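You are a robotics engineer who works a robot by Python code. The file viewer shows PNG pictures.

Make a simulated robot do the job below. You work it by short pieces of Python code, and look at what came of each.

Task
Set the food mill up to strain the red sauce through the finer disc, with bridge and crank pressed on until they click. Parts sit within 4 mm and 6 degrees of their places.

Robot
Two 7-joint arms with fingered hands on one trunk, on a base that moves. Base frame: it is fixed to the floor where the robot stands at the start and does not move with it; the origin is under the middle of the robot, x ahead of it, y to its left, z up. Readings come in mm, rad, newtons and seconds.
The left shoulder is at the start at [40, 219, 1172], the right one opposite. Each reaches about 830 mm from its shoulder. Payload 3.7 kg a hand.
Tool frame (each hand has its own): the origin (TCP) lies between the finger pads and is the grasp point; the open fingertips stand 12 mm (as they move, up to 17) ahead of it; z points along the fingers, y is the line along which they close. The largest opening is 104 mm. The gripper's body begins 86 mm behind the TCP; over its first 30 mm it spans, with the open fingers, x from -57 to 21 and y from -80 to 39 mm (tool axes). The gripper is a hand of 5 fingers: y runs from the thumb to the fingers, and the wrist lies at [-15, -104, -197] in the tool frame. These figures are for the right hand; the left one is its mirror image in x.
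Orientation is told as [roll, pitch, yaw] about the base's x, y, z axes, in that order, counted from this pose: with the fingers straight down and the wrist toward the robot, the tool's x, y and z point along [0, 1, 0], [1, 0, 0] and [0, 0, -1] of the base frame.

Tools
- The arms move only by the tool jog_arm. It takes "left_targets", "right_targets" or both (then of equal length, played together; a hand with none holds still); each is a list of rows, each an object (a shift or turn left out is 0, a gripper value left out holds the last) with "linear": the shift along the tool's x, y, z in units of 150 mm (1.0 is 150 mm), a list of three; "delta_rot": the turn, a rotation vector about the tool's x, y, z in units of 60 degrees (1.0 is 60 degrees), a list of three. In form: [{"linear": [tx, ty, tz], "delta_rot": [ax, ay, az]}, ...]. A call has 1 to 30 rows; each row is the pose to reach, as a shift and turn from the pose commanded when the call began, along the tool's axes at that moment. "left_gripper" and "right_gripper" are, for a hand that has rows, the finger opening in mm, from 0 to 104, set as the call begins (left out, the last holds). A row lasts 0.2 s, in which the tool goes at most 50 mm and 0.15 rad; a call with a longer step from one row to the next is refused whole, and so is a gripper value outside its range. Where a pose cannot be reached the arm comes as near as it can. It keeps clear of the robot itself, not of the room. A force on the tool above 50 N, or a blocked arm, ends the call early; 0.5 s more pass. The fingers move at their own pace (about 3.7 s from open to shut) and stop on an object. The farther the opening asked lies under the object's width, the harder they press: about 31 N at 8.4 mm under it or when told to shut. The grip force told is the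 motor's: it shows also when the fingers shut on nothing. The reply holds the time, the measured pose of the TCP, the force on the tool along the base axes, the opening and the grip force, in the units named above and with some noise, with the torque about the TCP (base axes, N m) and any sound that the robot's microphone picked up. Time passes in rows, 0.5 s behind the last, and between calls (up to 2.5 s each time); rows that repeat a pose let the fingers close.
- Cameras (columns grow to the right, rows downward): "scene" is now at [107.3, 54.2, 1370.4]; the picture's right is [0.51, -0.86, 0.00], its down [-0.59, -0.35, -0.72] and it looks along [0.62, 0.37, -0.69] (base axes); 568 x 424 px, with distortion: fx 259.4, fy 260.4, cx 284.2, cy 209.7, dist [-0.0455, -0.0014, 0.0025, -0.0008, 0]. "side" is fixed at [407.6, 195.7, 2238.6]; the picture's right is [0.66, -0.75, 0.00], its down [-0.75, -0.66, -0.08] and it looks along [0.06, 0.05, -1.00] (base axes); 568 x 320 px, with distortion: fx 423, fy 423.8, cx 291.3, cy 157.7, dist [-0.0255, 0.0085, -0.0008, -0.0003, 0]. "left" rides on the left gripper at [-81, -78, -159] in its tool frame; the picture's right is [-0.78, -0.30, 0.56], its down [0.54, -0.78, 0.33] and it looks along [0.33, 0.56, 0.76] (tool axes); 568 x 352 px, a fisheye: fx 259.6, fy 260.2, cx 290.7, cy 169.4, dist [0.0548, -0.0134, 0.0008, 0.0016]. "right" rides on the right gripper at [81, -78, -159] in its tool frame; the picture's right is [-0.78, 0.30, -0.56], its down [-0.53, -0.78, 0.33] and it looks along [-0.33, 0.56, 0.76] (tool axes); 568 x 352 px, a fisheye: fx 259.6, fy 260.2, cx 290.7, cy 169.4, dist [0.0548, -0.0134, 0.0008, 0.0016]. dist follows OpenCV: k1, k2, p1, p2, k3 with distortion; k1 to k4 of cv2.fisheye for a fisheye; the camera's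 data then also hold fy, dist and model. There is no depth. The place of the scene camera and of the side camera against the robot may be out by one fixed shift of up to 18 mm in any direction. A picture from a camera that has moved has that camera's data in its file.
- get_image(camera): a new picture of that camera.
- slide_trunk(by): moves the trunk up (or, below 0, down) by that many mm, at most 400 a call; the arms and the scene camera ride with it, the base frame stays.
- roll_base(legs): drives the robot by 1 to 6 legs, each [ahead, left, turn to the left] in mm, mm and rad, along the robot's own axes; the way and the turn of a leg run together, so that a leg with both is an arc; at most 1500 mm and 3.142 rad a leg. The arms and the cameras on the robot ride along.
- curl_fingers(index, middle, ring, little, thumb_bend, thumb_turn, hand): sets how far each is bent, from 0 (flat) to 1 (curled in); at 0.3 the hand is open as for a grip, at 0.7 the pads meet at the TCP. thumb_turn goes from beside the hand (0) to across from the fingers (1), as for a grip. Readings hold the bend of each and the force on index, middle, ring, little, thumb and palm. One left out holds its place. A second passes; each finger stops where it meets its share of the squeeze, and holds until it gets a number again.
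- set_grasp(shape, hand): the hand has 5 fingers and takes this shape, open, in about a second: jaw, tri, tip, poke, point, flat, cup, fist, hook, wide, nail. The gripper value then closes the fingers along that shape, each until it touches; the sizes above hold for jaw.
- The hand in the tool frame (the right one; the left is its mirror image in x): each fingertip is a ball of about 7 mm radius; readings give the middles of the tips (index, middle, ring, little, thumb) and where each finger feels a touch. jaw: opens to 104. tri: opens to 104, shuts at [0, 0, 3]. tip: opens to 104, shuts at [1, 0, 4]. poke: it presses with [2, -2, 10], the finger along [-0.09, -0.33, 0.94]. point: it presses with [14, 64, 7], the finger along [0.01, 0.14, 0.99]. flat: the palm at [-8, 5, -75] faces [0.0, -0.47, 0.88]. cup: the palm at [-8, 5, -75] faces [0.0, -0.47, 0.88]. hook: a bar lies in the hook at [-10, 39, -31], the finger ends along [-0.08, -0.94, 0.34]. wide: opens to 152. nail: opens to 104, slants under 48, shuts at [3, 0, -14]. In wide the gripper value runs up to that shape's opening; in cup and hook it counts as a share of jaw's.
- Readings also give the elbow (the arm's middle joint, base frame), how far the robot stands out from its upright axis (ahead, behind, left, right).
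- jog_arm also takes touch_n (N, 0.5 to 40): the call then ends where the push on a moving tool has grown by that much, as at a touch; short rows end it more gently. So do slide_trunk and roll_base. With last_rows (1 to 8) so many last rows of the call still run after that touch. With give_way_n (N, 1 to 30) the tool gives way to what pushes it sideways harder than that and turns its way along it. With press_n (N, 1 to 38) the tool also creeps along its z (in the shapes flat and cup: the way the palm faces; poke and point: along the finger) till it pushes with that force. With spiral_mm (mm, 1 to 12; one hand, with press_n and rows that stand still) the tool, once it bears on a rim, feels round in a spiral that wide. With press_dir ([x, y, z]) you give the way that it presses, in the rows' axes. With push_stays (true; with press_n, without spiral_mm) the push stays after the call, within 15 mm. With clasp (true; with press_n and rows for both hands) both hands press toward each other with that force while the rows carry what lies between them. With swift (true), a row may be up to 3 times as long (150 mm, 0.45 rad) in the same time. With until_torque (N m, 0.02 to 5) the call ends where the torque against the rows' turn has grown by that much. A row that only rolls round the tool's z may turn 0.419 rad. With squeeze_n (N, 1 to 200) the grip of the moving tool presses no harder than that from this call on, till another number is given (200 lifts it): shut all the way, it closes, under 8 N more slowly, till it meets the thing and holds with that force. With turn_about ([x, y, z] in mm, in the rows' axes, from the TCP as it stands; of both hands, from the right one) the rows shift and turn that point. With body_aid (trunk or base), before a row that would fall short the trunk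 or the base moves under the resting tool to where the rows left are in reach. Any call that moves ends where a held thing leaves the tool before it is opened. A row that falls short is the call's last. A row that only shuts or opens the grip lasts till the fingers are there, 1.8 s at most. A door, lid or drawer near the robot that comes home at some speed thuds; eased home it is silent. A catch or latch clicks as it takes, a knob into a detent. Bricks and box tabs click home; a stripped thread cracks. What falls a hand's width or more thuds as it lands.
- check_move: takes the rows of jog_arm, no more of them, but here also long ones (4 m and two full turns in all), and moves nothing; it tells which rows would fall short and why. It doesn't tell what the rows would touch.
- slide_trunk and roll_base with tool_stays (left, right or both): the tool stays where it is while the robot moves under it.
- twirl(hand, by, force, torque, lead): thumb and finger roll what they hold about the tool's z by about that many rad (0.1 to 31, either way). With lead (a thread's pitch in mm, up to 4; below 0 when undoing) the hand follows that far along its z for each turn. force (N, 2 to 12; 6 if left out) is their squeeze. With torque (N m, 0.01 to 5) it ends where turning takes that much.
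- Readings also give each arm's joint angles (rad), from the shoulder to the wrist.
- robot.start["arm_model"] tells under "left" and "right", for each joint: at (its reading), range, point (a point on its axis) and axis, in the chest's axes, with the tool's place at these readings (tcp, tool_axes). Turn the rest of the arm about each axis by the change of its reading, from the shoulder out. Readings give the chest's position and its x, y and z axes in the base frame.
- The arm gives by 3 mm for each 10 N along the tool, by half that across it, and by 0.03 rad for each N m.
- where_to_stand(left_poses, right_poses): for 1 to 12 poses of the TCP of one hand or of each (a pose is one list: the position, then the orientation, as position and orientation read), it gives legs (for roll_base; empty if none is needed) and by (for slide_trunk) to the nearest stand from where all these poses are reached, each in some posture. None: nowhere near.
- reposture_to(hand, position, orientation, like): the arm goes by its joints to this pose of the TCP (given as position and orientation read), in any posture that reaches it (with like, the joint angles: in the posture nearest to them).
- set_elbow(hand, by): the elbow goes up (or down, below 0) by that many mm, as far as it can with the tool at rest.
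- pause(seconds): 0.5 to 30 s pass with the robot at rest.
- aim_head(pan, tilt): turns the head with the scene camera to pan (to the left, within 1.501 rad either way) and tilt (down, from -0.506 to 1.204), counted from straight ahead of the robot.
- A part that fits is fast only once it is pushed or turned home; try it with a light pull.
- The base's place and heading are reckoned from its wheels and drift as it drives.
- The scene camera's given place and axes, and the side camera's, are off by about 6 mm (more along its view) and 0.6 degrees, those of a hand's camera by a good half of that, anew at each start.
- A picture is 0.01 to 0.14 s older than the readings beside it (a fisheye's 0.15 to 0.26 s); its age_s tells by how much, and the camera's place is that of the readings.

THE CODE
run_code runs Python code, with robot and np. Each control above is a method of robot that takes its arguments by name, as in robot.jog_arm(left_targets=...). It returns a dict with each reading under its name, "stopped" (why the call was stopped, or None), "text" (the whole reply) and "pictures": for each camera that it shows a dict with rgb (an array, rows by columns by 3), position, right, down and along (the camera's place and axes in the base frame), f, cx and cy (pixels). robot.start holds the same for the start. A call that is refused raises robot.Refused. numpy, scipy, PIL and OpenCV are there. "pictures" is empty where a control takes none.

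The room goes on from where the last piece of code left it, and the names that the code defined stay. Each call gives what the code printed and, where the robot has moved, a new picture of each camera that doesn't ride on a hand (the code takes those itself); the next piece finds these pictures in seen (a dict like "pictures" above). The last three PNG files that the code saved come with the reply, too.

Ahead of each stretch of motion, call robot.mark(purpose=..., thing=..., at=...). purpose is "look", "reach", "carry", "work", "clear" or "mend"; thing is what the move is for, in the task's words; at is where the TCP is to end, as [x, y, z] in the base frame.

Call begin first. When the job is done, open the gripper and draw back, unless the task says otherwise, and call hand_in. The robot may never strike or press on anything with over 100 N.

Request:
begin()

```text
The code runs in /workdir/runs/start0.
time: 0.0
left_position: [376.3, 445.5, 1234.1]
left_orientation: [-0.001, 0.001, 0.002]
left_ft_force: [0.3, -0.6, -0.2]
left_torque: [-0.03, 0.01, 0.0]
left_finger_gap: 103.5
left_finger_force: 0.1
left_shape: jaw
left_bend: [0.3, 0.3, 0.3, 0.3, 0.3, 0.97]
left_finger forces: [0.0, 0.0, 0.1, 0.0, 0.0, 0.0]
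left_fingertips: [[-6.6, 58.1, 3.5], [11.0, 59.2, 3.0], [28.1, 60.0, 0.1], [42.8, 57.2, -18.4], [0.0, -58.3, 2.0]]
left_joint angles: [0.216, 1.847, 0.445, 1.745, 1.815, -1.529, 0.29]
left_elbow: [35.1, 522.7, 1264.9]
right_position: [418.0, 85.6, 1250.2]
right_orientation: [0.002, 0.0, 0.001]
right_ft_force: [-0.2, 0.1, 0.0]
right_torque: [0.03, 0.0, -0.04]
right_finger_gap: 103.5
right_finger_force: 0.0
right_shape: jaw
right_bend: [0.3, 0.3, 0.3, 0.3, 0.3, 0.97]
right_finger forces: [0.0, 0.1, 0.1, 0.0, 0.1, 0.1]
right_fingertips: [[5.2, 57.6, 2.5], [-10.8, 59.0, 4.1], [-28.6, 58.9, -0.2], [-42.8, 56.9, -19.3], [-0.1, -59.6, 1.9]]
right_joint angles: [2.166, 0.037, -1.321, 1.459, 1.491, -1.81, 1.408]
right_elbow: [299.3, -211.8, 1351.7]
trunk travel left (down, up): [-409.0, 63.0]
robot x, y, heading: [-0.2, 0.8, -0.0]
stands out: [494.0, 338.0, 593.0, 275.0]
chest position: [0.8, 3.9, 1170.4]
chest axes: [[1.0, 0.0, -0.0012], [0.0, 1.0, -0.0024], [0.0012, 0.0024, 1.0]]
head pan, tilt: [0.536, 0.761]
at 0 s; pictures: scene, side
```

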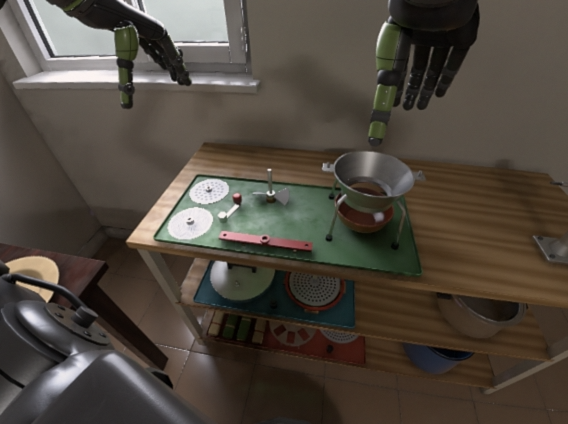

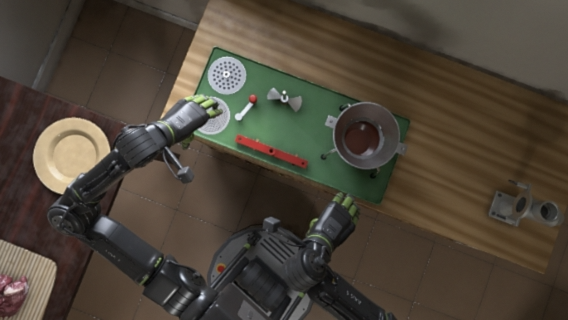

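```python
import cv2, json
from PIL import Image
print(robot.start.keys())
print(robot.start['arm_model'])
P={}
for c in ['scene','side','left','right']:
    r=robot.get_image(camera=c)
    p=r['pictures'][c]
    P[c]=p
    print(c,{k:v for k,v in p.items() if k!='rgb'})
def crop(p,box,s,name):
    rgb=p['rgb'] if isinstance(p,dict) else p
    x0,y0,x1,y1=box
    im=cv2.resize(np.ascontiguousarray(rgb[y0:y1,x0:x1]),None,fx=s,fy=s,interpolation=cv2.INTER_CUBIC)
    Image.fromarray(im).save(name)
crop(P['scene'],(140,130,440,290),5,'a.png')
crop(P['side'],(180,30,430,210),6,'b.png')
Image.fromarray(cv2.resize(np.vstack([P['left']['rgb'],P['right']['rgb']]),None,fx=2,fy=2,interpolation=cv2.INTER_CUBIC)).save('c.png')
```

```text
dict_keys(['stopped', 'text', 'time', 'left_position', 'left_orientation', 'left_ft_force', 'left_torque', 'left_finger_gap', 'left_finger_force', 'left_shape', 'left_bend', 'left_finger forces', 'left_fingertips', 'left_joint angles', 'left_elbow', 'right_position', 'right_orientation', 'right_ft_force', 'right_torque', 'right_finger_gap', 'right_finger_force', 'right_shape', 'right_bend', 'right_finger forces', 'right_fingertips', 'right_joint angles', 'right_elbow', 'trunk travel left (down, up)', 'robot x, y, heading', 'stands out', 'chest position', 'chest axes', 'head pan, tilt', 'pictures', 'arm_model'])
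{'left': {'at': [0.2166, 1.84603, 0.44523, 1.7455, 1.81532, -1.52891, 0.28885], 'range': [[-1.15192, 2.96706], [-0.40143, 2.56563], [-2.56563, 2.56563], [0.03491, 2.51327], [-2.86234, 2.86234], [-2.00713, 2.00713], [-3.00197, 3.00197]], 'point': [[38.6, 147.8, 1.0], [38.6, 216.3, 1.2], [33.0, 307.8, 26.6], [35.8, 519.0, 98.1], [111.4, 510.9, 156.4], [268.6, 454.4, 264.6], [301.8, 454.6, 220.8]], 'axis': [[0.0, -1.0, -0.0024], [0.9764, -0.0005, 0.2161], [0.0588, -0.9617, -0.2678], [0.6082, 0.2472, -0.7544], [-0.7898, 0.2838, -0.5437], [-0.2246, -0.9588, -0.1742], [-0.6033, -0.0036, 0.7975]], 'slides': [False, False, False, False, False, False, False], 'tcp': [373.5, 440.2, 67.6], 'tool_axes': [[-0.0027, 1.0, 0.0025], [1.0, 0.0027, 0.0019], [0.0019, 0.0025, -1.0]]}, 'right': {'at': [2.16648, 0.03648, -1.32121, 1.4584, 1.49103, -1.80903, 1.40778], 'range': [[-1.15192, 2.96706], [-0.40143, 2.56563], [-2.56563, 2.56563], [0.03491, 2.51327], [-2.86234, 2.86234], [-2.00713, 2.00713], [-3.00197, 3.00197]], 'point': [[38.6, -153.5, 0.3], [38.6, -222.0, 0.1], [117.3, -225.6, 53.5], [298.6, -214.6, 182.8], [313.7, -127.8, 220.4], [310.5, 62.8, 277.7], [343.7, 63.0, 233.9]], 'axis': [[0.0, -1.0, -0.0024], [0.562, 0.002, -0.8271], [0.8266, -0.0377, 0.5616], [-0.552, -0.2488, 0.7958], [-0.0163, 0.9575, 0.288], [0.7871, -0.1654, 0.5943], [0.6031, 0.0037, -0.7977]], 'slides': [False, False, False, False, False, False, False], 'tcp': [415.3, 78.8, 80.7], 'tool_axes': [[0.0002, 1.0, 0.0048], [1.0, -0.0002, 0.0016], [0.0016, 0.0048, -1.0]]}}
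scene {'position': array([ 107.3,   54.2, 1370.4]), 'right': array([ 0.511 , -0.8596,  0.0015]), 'down': array([-0.5939, -0.3543, -0.7223]), 'along': array([ 0.6214,  0.3683, -0.6916]), 'f': 259.4, 'cx': 284.2, 'cy': 209.7, 'fy': 260.4, 'dist': array([-0.0455, -0.0014,  0.0025, -0.0008,  0.    ]), 'model': 'radial', 'age_s': 0.087}
side {'position': array([ 407.6,  195.7, 2238.6]), 'right': array([ 0.6624, -0.7492,  0.    ]), 'down': array([-0.747 , -0.6604, -0.0766]), 'along': array([ 0.0574,  0.0507, -0.9971]), 'f': 423.0, 'cx': 291.3, 'cy': 157.7, 'fy': 423.8, 'dist': array([-0.0255,  0.0085, -0.0008, -0.0003,  0.    ]), 'model': 'radial', 'age_s': 0.091}
left {'position': array([ 299.2,  364.1, 1393.9]), 'right': array([-0.2939, -0.7787, -0.5543]), 'down': array([-0.7783,  0.5316, -0.3343]), 'along': array([ 0.555 ,  0.3331, -0.7623]), 'f': 259.6, 'cx': 290.7, 'cy': 169.4, 'fy': 260.2, 'dist': array([ 0.0548, -0.0134,  0.0008,  0.0016]), 'model': 'fisheye', 'age_s': 0.226}
right {'position': array([ 340.6,  165.4, 1409. ]), 'right': array([ 0.2961, -0.7762,  0.5566]), 'down': array([-0.7769, -0.5347, -0.3324]), 'along': array([ 0.5557, -0.334 , -0.7614]), 'f': 259.6, 'cx': 290.7, 'cy': 169.4, 'fy': 260.2, 'dist': array([ 0.0548, -0.0134,  0.0008,  0.0016]), 'model': 'fisheye', 'age_s': 0.231}
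at 0 s; pictures: a.png, b.png, c.png
```

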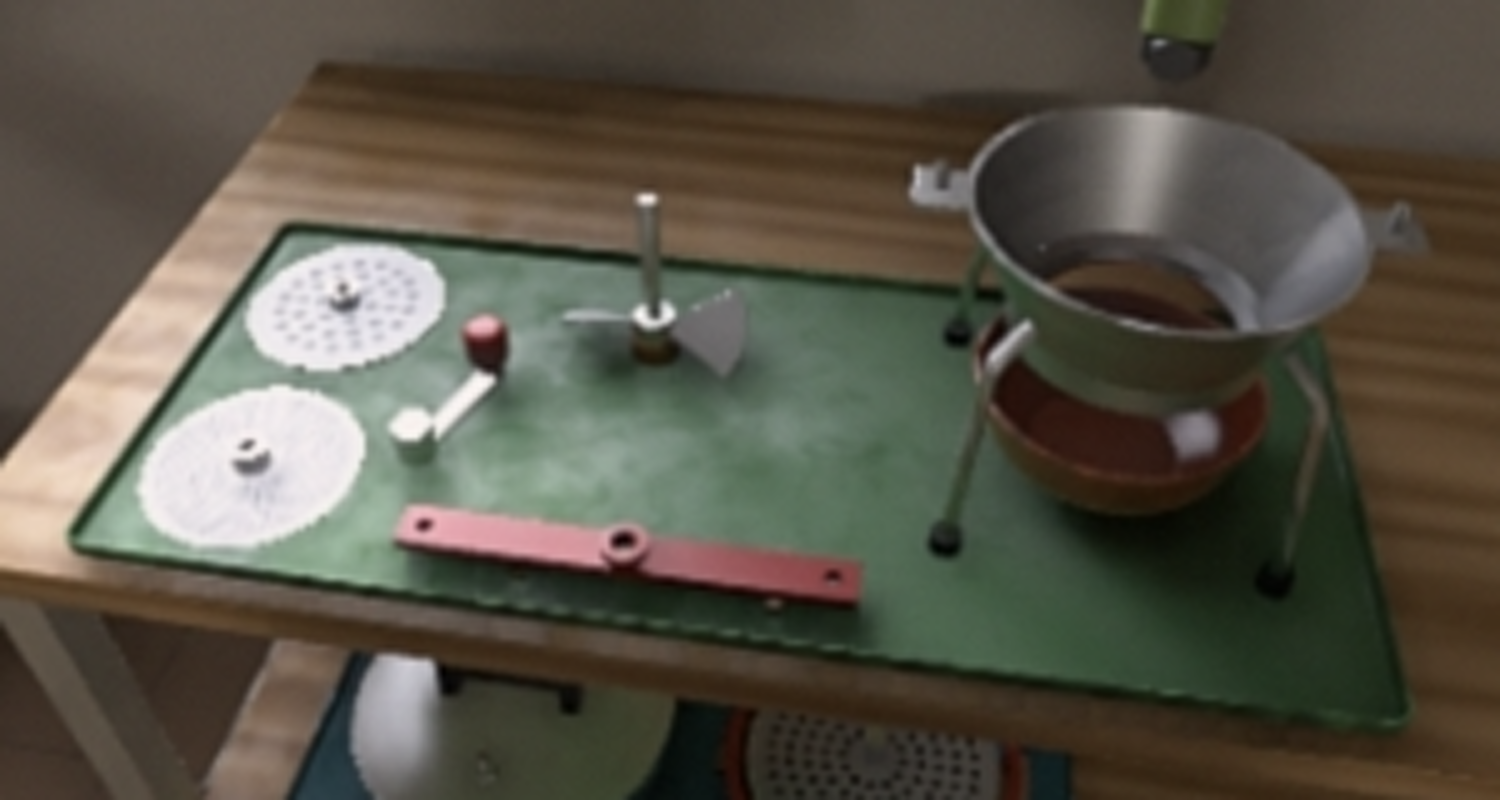

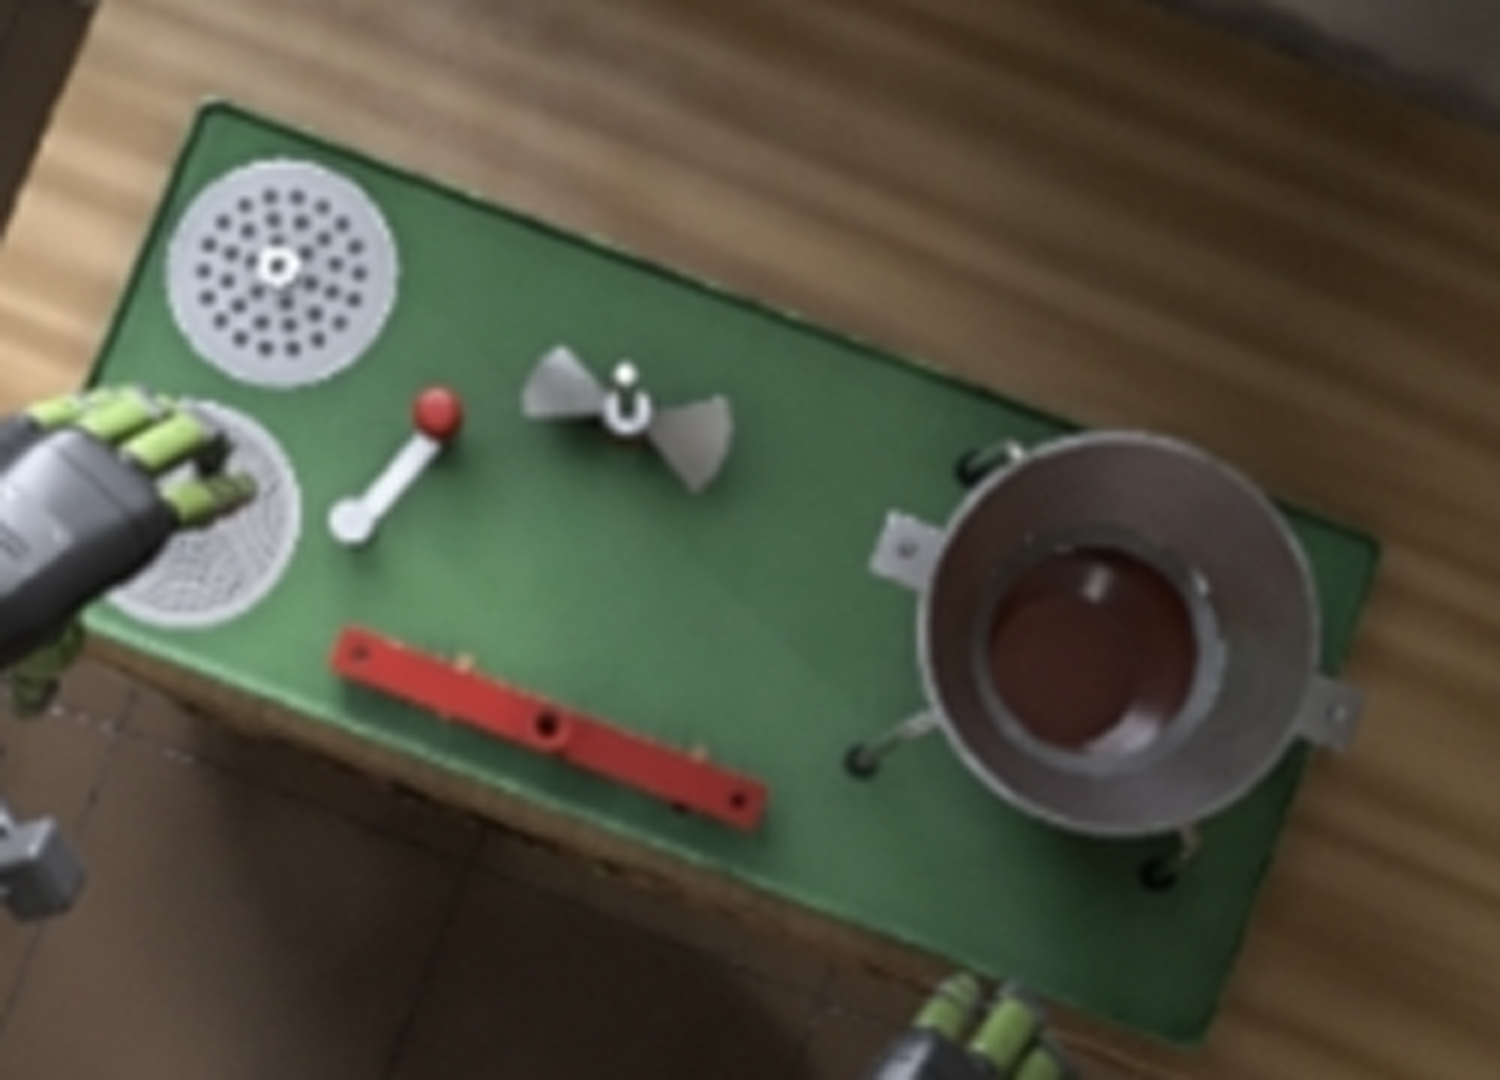

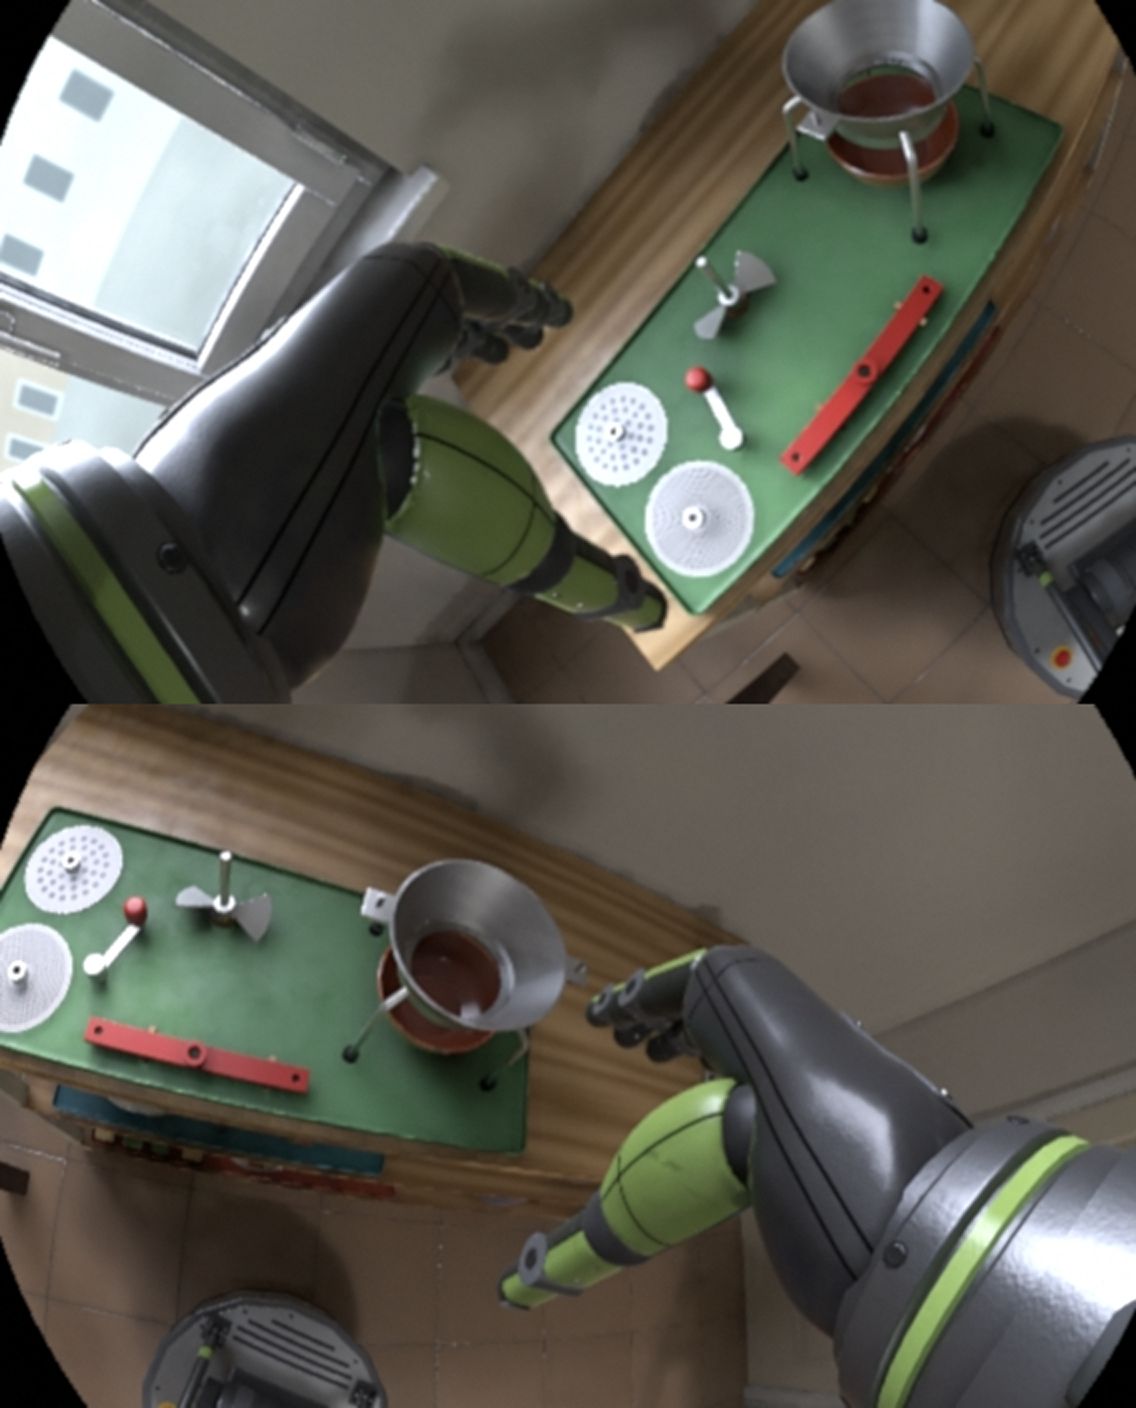

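```python
def avg(c,n=8):
    acc=None
    for i in range(n):
        p=robot.get_image(camera=c)['pictures'][c]
        acc=p['rgb'].astype(float) if acc is None else acc+p['rgb']
    p=dict(p); p['rgb']=np.clip(acc/n+0.5,0,255).astype(np.uint8); p['f64']=acc/n
    return p
def KD(p):
    return np.array([[p['f'],0,p['cx']],[0,p.get('fy',p['f']),p['cy']],[0,0,1.]]),np.array(p['dist'],float)
def Rcam(p):
    R=np.array([p['right'],p['down'],p['along']],float)
    u,s,vt=np.linalg.svd(R); return u@vt
def ray(p,uv):
    K,D=KD(p); a=np.array(uv,float).reshape(-1,1,2)
    n=cv2.fisheye.undistortPoints(a,K,D) if p['model']=='fisheye' else cv2.undistortPoints(a,K,D)
    n=n.reshape(-1,2); d=np.c_[n,np.ones(len(n))]@Rcam(p)
    d/=np.linalg.norm(d,axis=1)[:,None]
    return d if np.ndim(uv)>1 else d[0]
def proj(p,X):
    K,D=KD(p); X0=np.array(X,float); Xc=(X0.reshape(-1,3)-p['position'])@Rcam(p).T
    if p['model']=='fisheye':
        r=np.hypot(Xc[:,0],Xc[:,1]); th=np.arctan2(r,Xc[:,2])
        td=th*(1+D[0]*th**2+D[1]*th**4+D[2]*th**6+D[3]*th**8)
        s=td/np.maximum(r,1e-9)
        uv=np.c_[K[0,0]*Xc[:,0]*s+K[0,2],K[1,1]*Xc[:,1]*s+K[1,2]]
    else:
        uv=cv2.projectPoints(Xc.reshape(-1,1,3),np.zeros(3),np.zeros(3),K,D)[0].reshape(-1,2)
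    return uv if X0.ndim>1 else uv[0]
def onz(p,uv,z):
    d=ray(p,uv); o=np.array(p['position'])
    t=(z-o[2])/d[...,2]
    return o+d*t[...,None] if d.ndim>1 else o+d*t
def tri(obs):
    A=np.zeros((3,3));b=np.zeros(3)
    for p,uv in obs:
        d=ray(p,uv);M=np.eye(3)-np.outer(d,d);A+=M;b+=M@p['position']
    X=np.linalg.solve(A,b)
    return X,[np.round(proj(p,X)-uv,1) for p,uv in obs]
def view(p,box,s,name=None,grid=10,pts=None,gamma=1.0):
    x0,y0,x1,y1=box
    src=p['f64'] if 'f64' in p else p['rgb'].astype(float)
    im=cv2.resize(np.ascontiguousarray(src[y0:y1,x0:x1]),None,fx=s,fy=s,interpolation=cv2.INTER_CUBIC)
    im=(255*(np.clip(im,0,255)/255)**gamma).astype(np.uint8).copy()
    if grid:
        for x in range((x0//grid+1)*grid,x1,grid):
            X=int((x-x0+0.5)*s); cv2.line(im,(X,0),(X,8),(255,255,0),1); cv2.putText(im,str(x),(X-12,20),0,0.4,(255,255,0),1)
        for y in range((y0//grid+1)*grid,y1,grid):
            Y=int((y-y0+0.5)*s); cv2.line(im,(0,Y),(8,Y),(255,255,0),1); cv2.putText(im,str(y),(10,Y+4),0,0.4,(255,255,0),1)
    if pts is not None:
        for u,v in pts:
            cv2.circle(im,(int(round((u-x0+0.5)*s-0.5)),int(round((v-y0+0.5)*s-0.5))),1,(0,255,255),-1)
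    if name: Image.fromarray(im).save(name)
    return im
P0={c:avg(c,10) for c in ['scene','side','left','right']}
print(robot.get_image(camera='side').get('time'))
view(P0['right'],(170,65,305,200),9,'a.png')
view(P0['right'],(0,50,170,205),8,'b.png')
view(P0['left'],(275,110,485,310),6,'c.png');
```

```text
None
at 0 s; pictures: a.png, b.png, c.png
```

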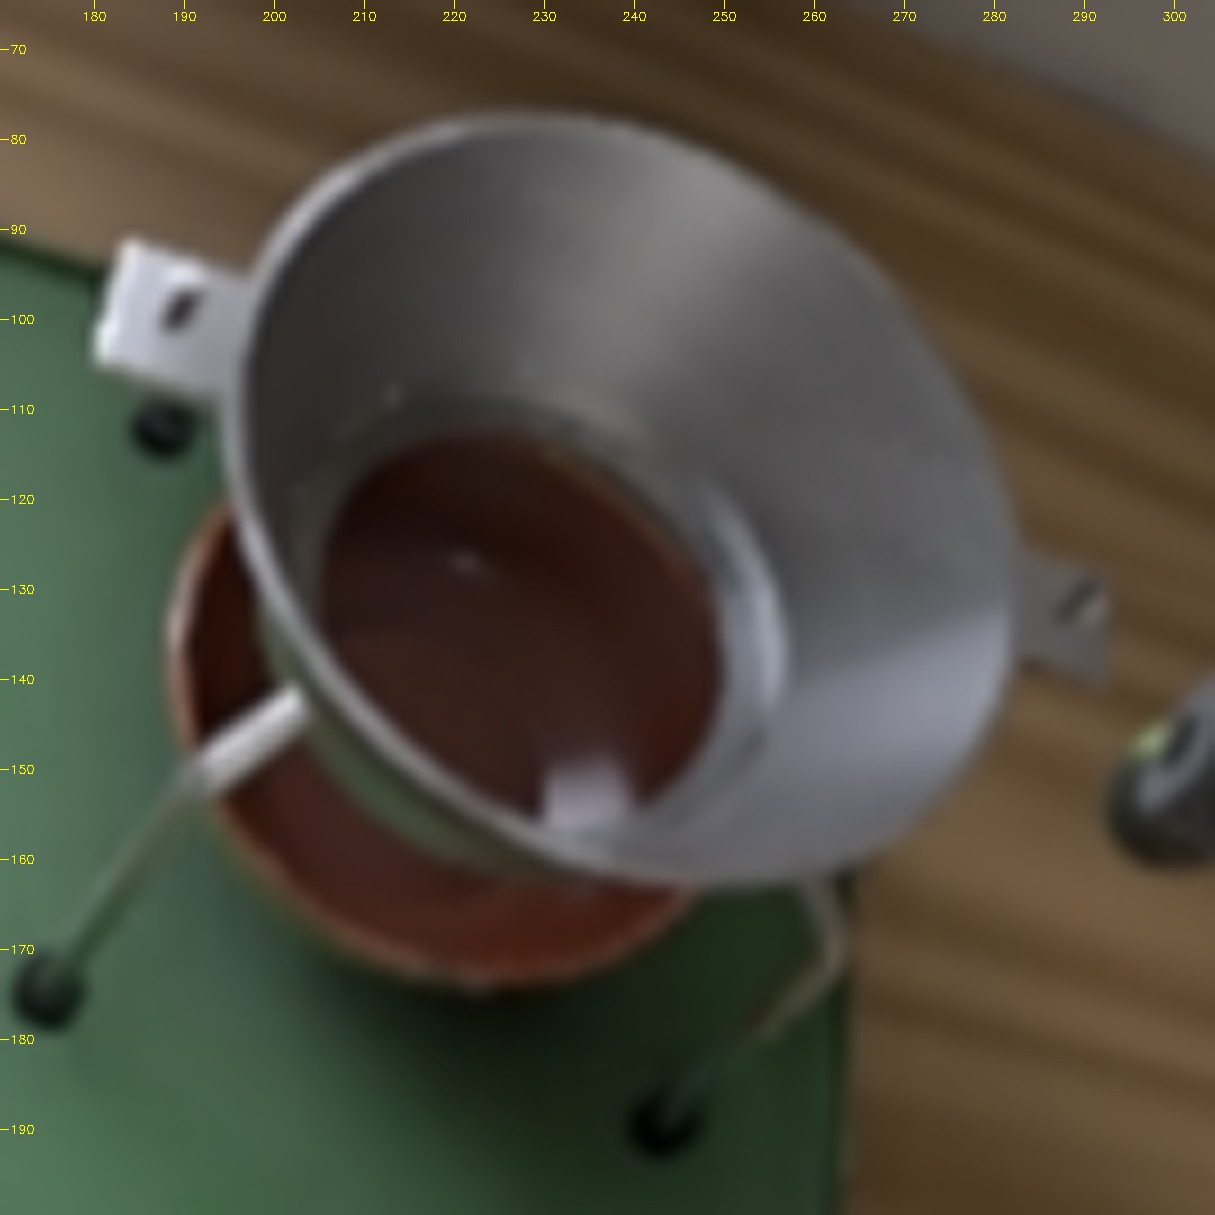

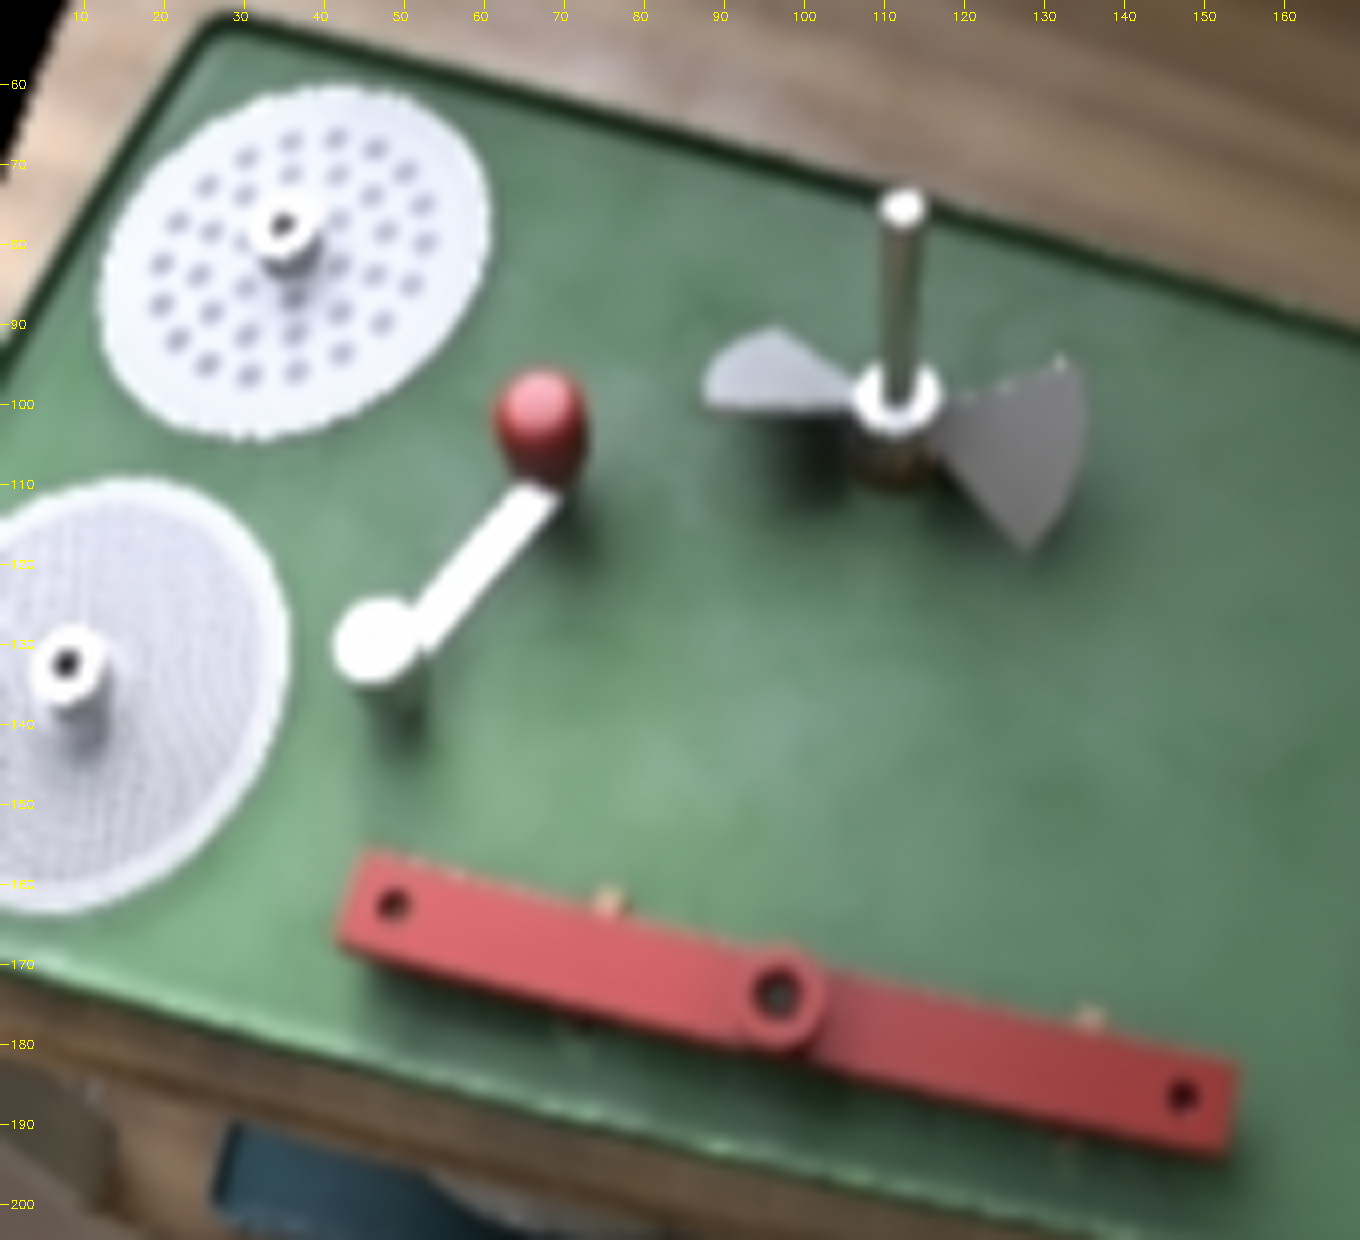

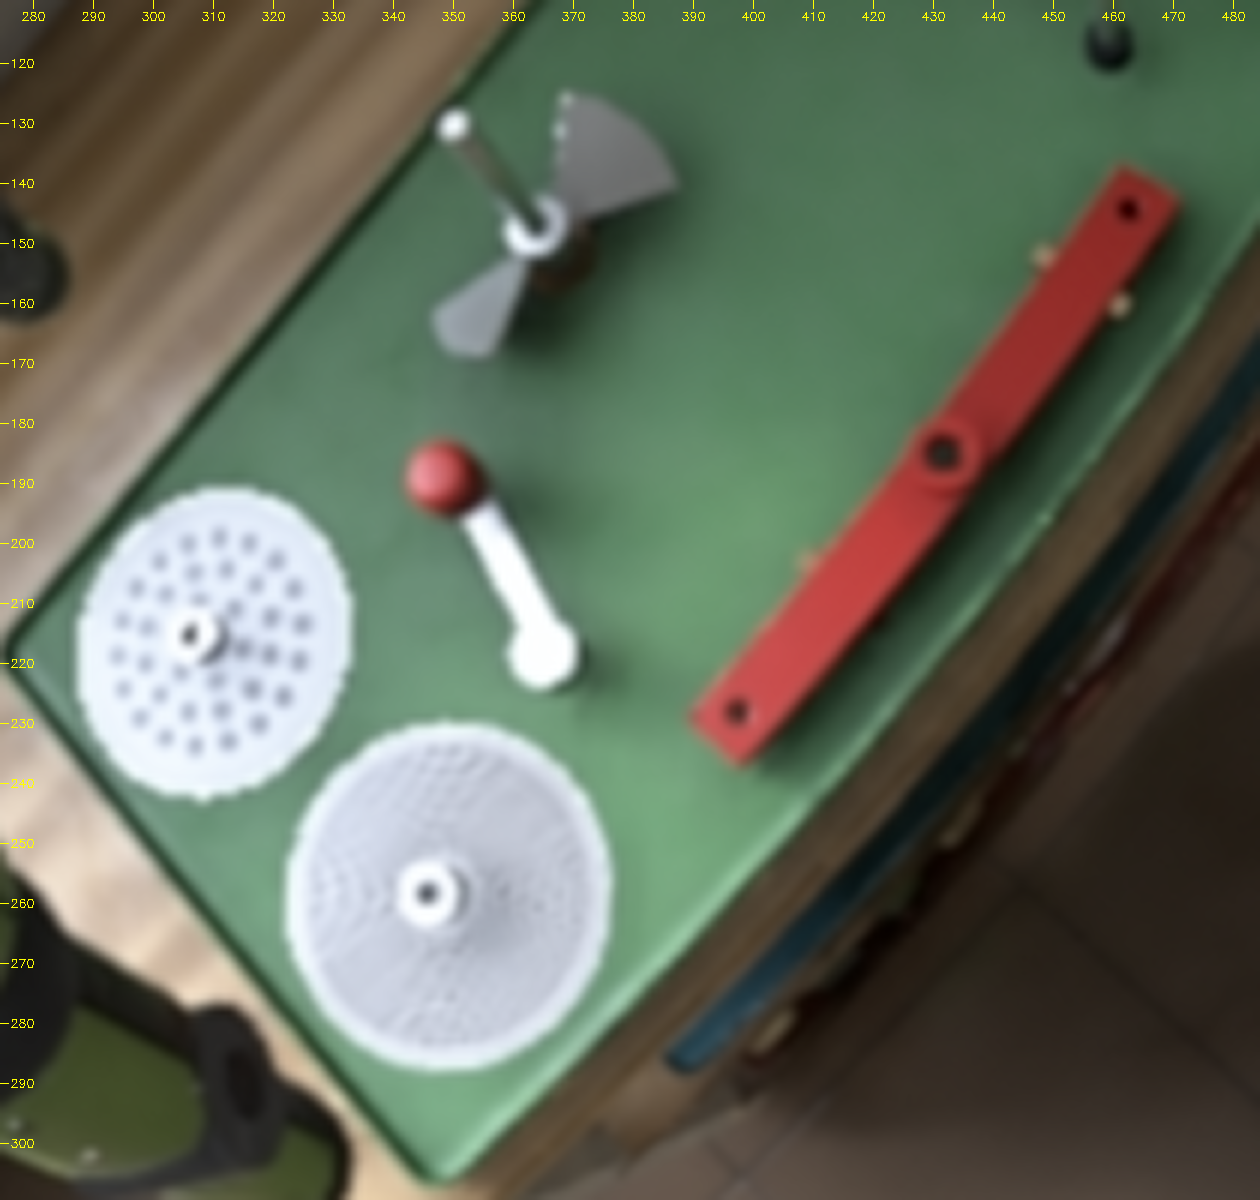

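```python
view(P0['scene'],(150,160,320,260),9,'a.png')
view(P0['scene'],(315,140,435,280),9,'b.png')
view(P0['left'],(380,0,540,130),9,'c.png');
```

```text
at 0 s; pictures: a.png, b.png, c.png
```

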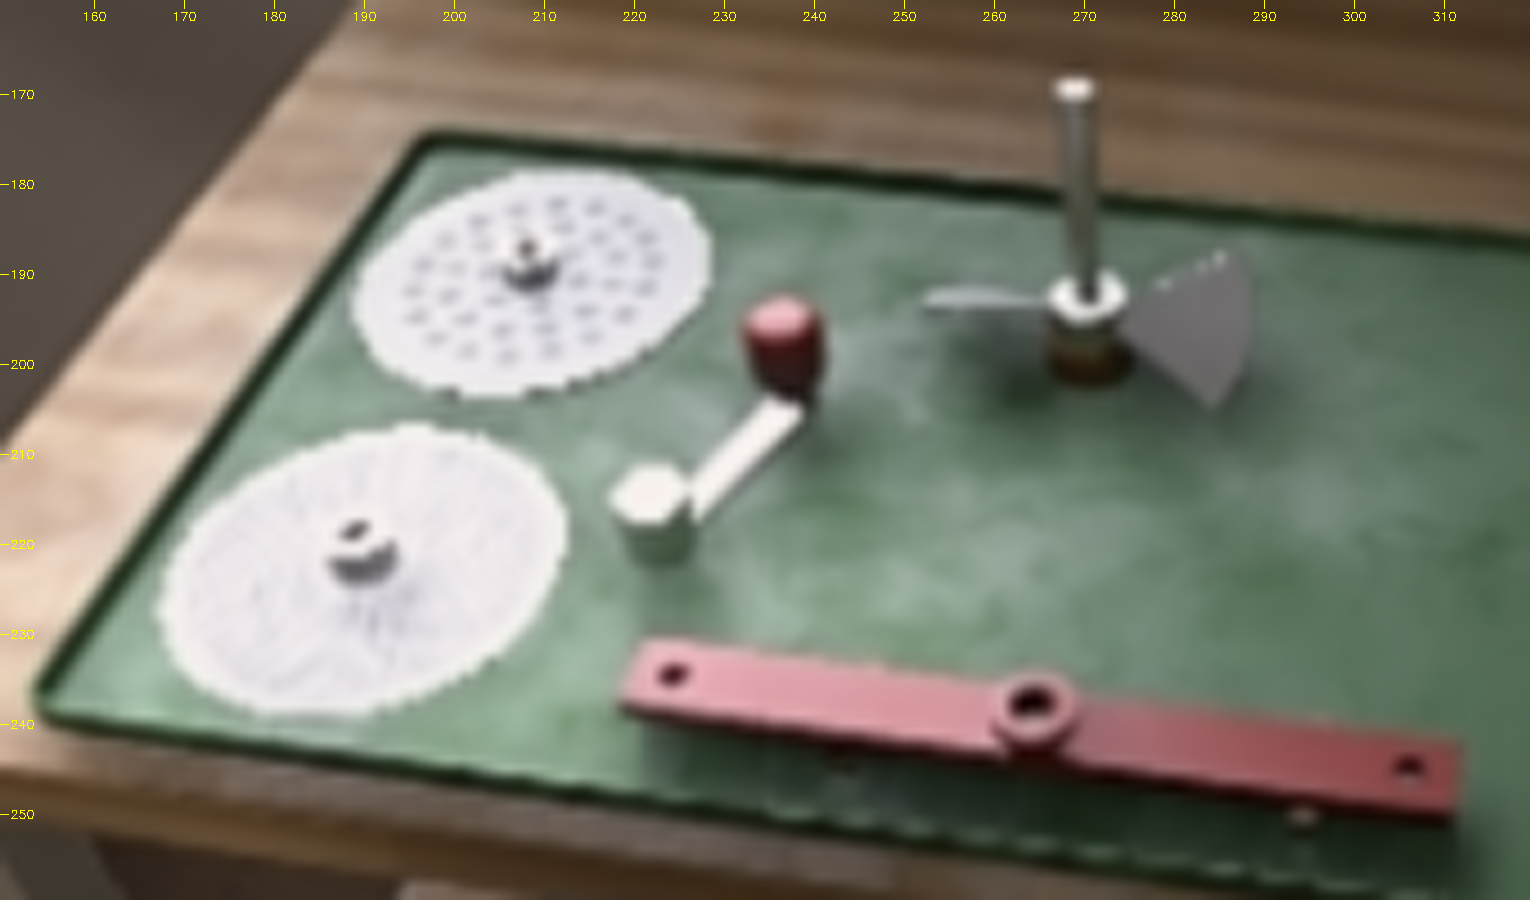

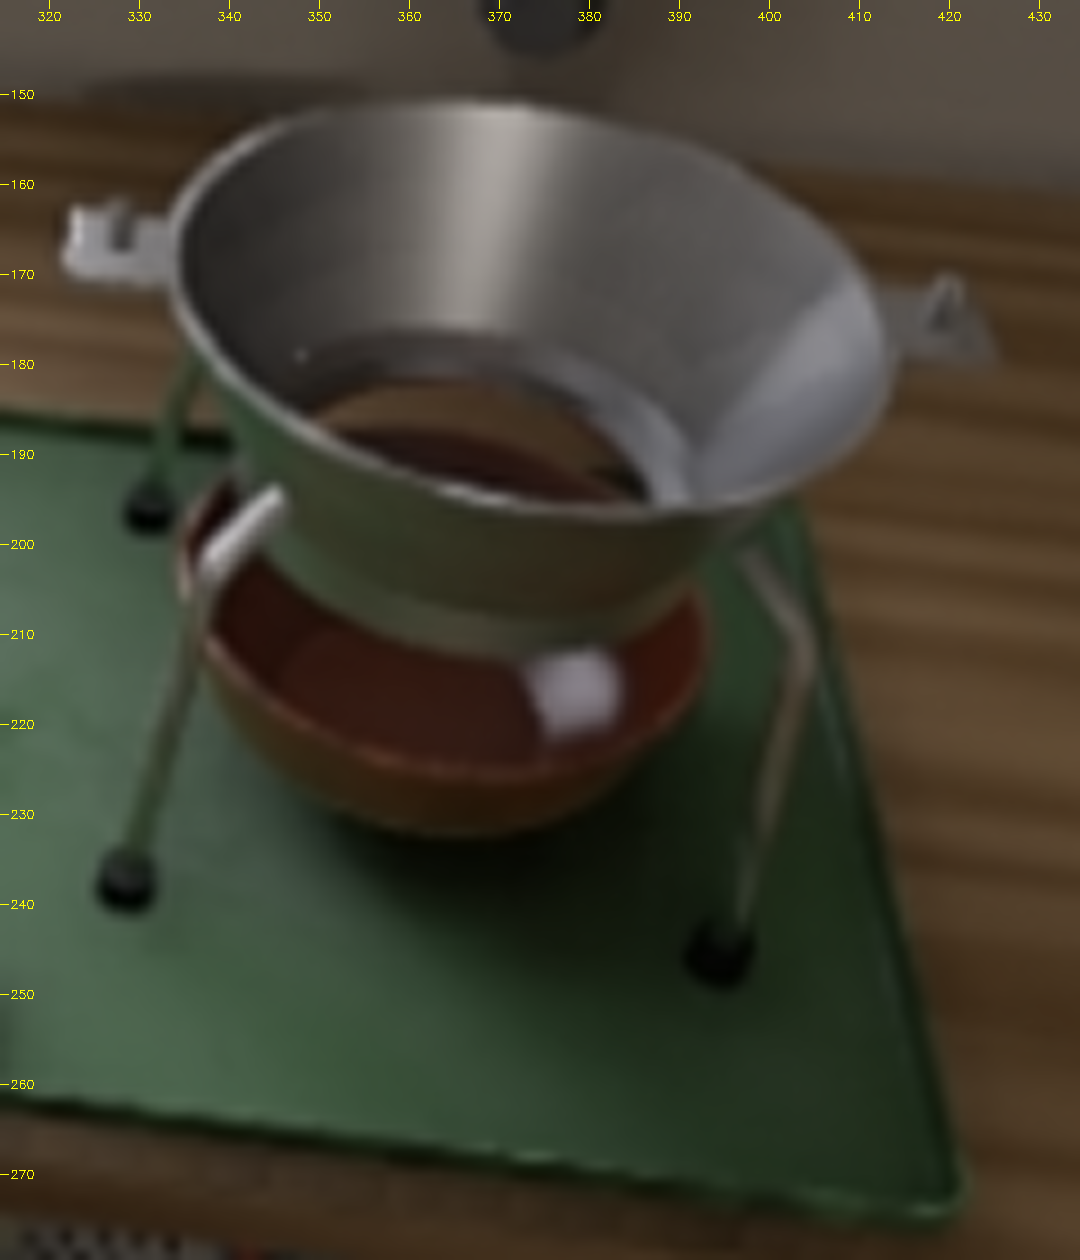

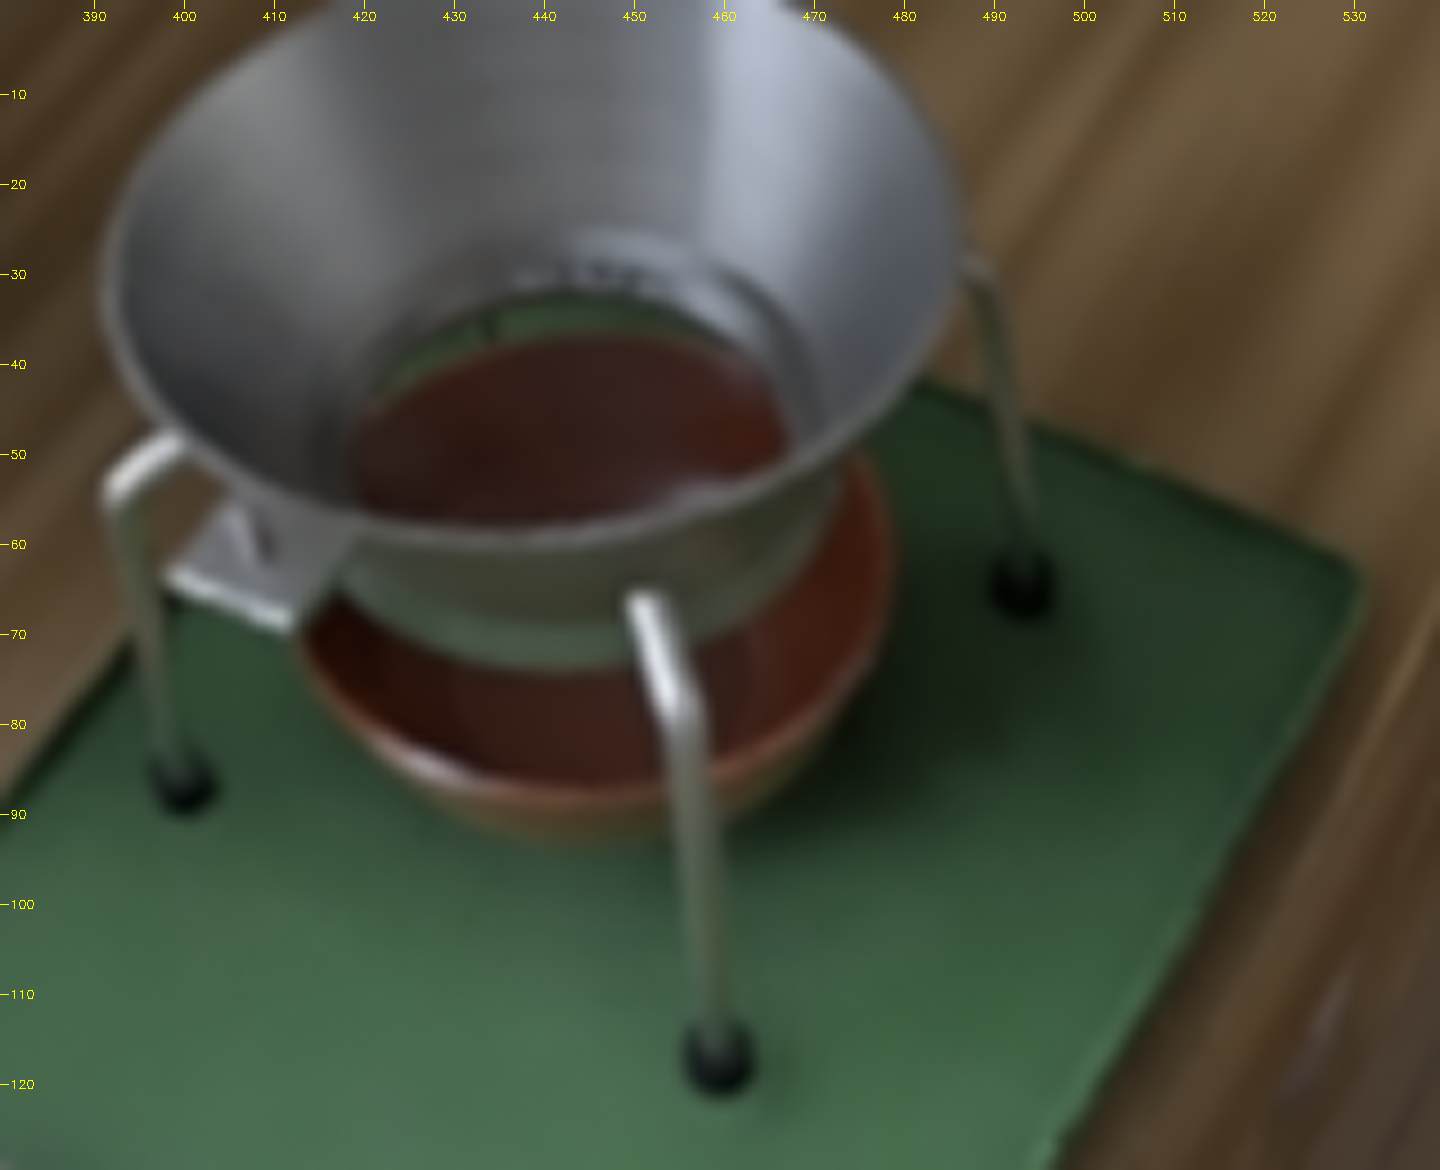

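```python
view(P0['side'],(190,40,320,175),10,'a.png')
view(P0['side'],(310,90,420,210),10,'b.png');
view(P0['scene'],(0,0,568,424),3,'c.png',grid=50,gamma=0.7);
```

```text
at 0 s; pictures: a.png, b.png, c.png
```

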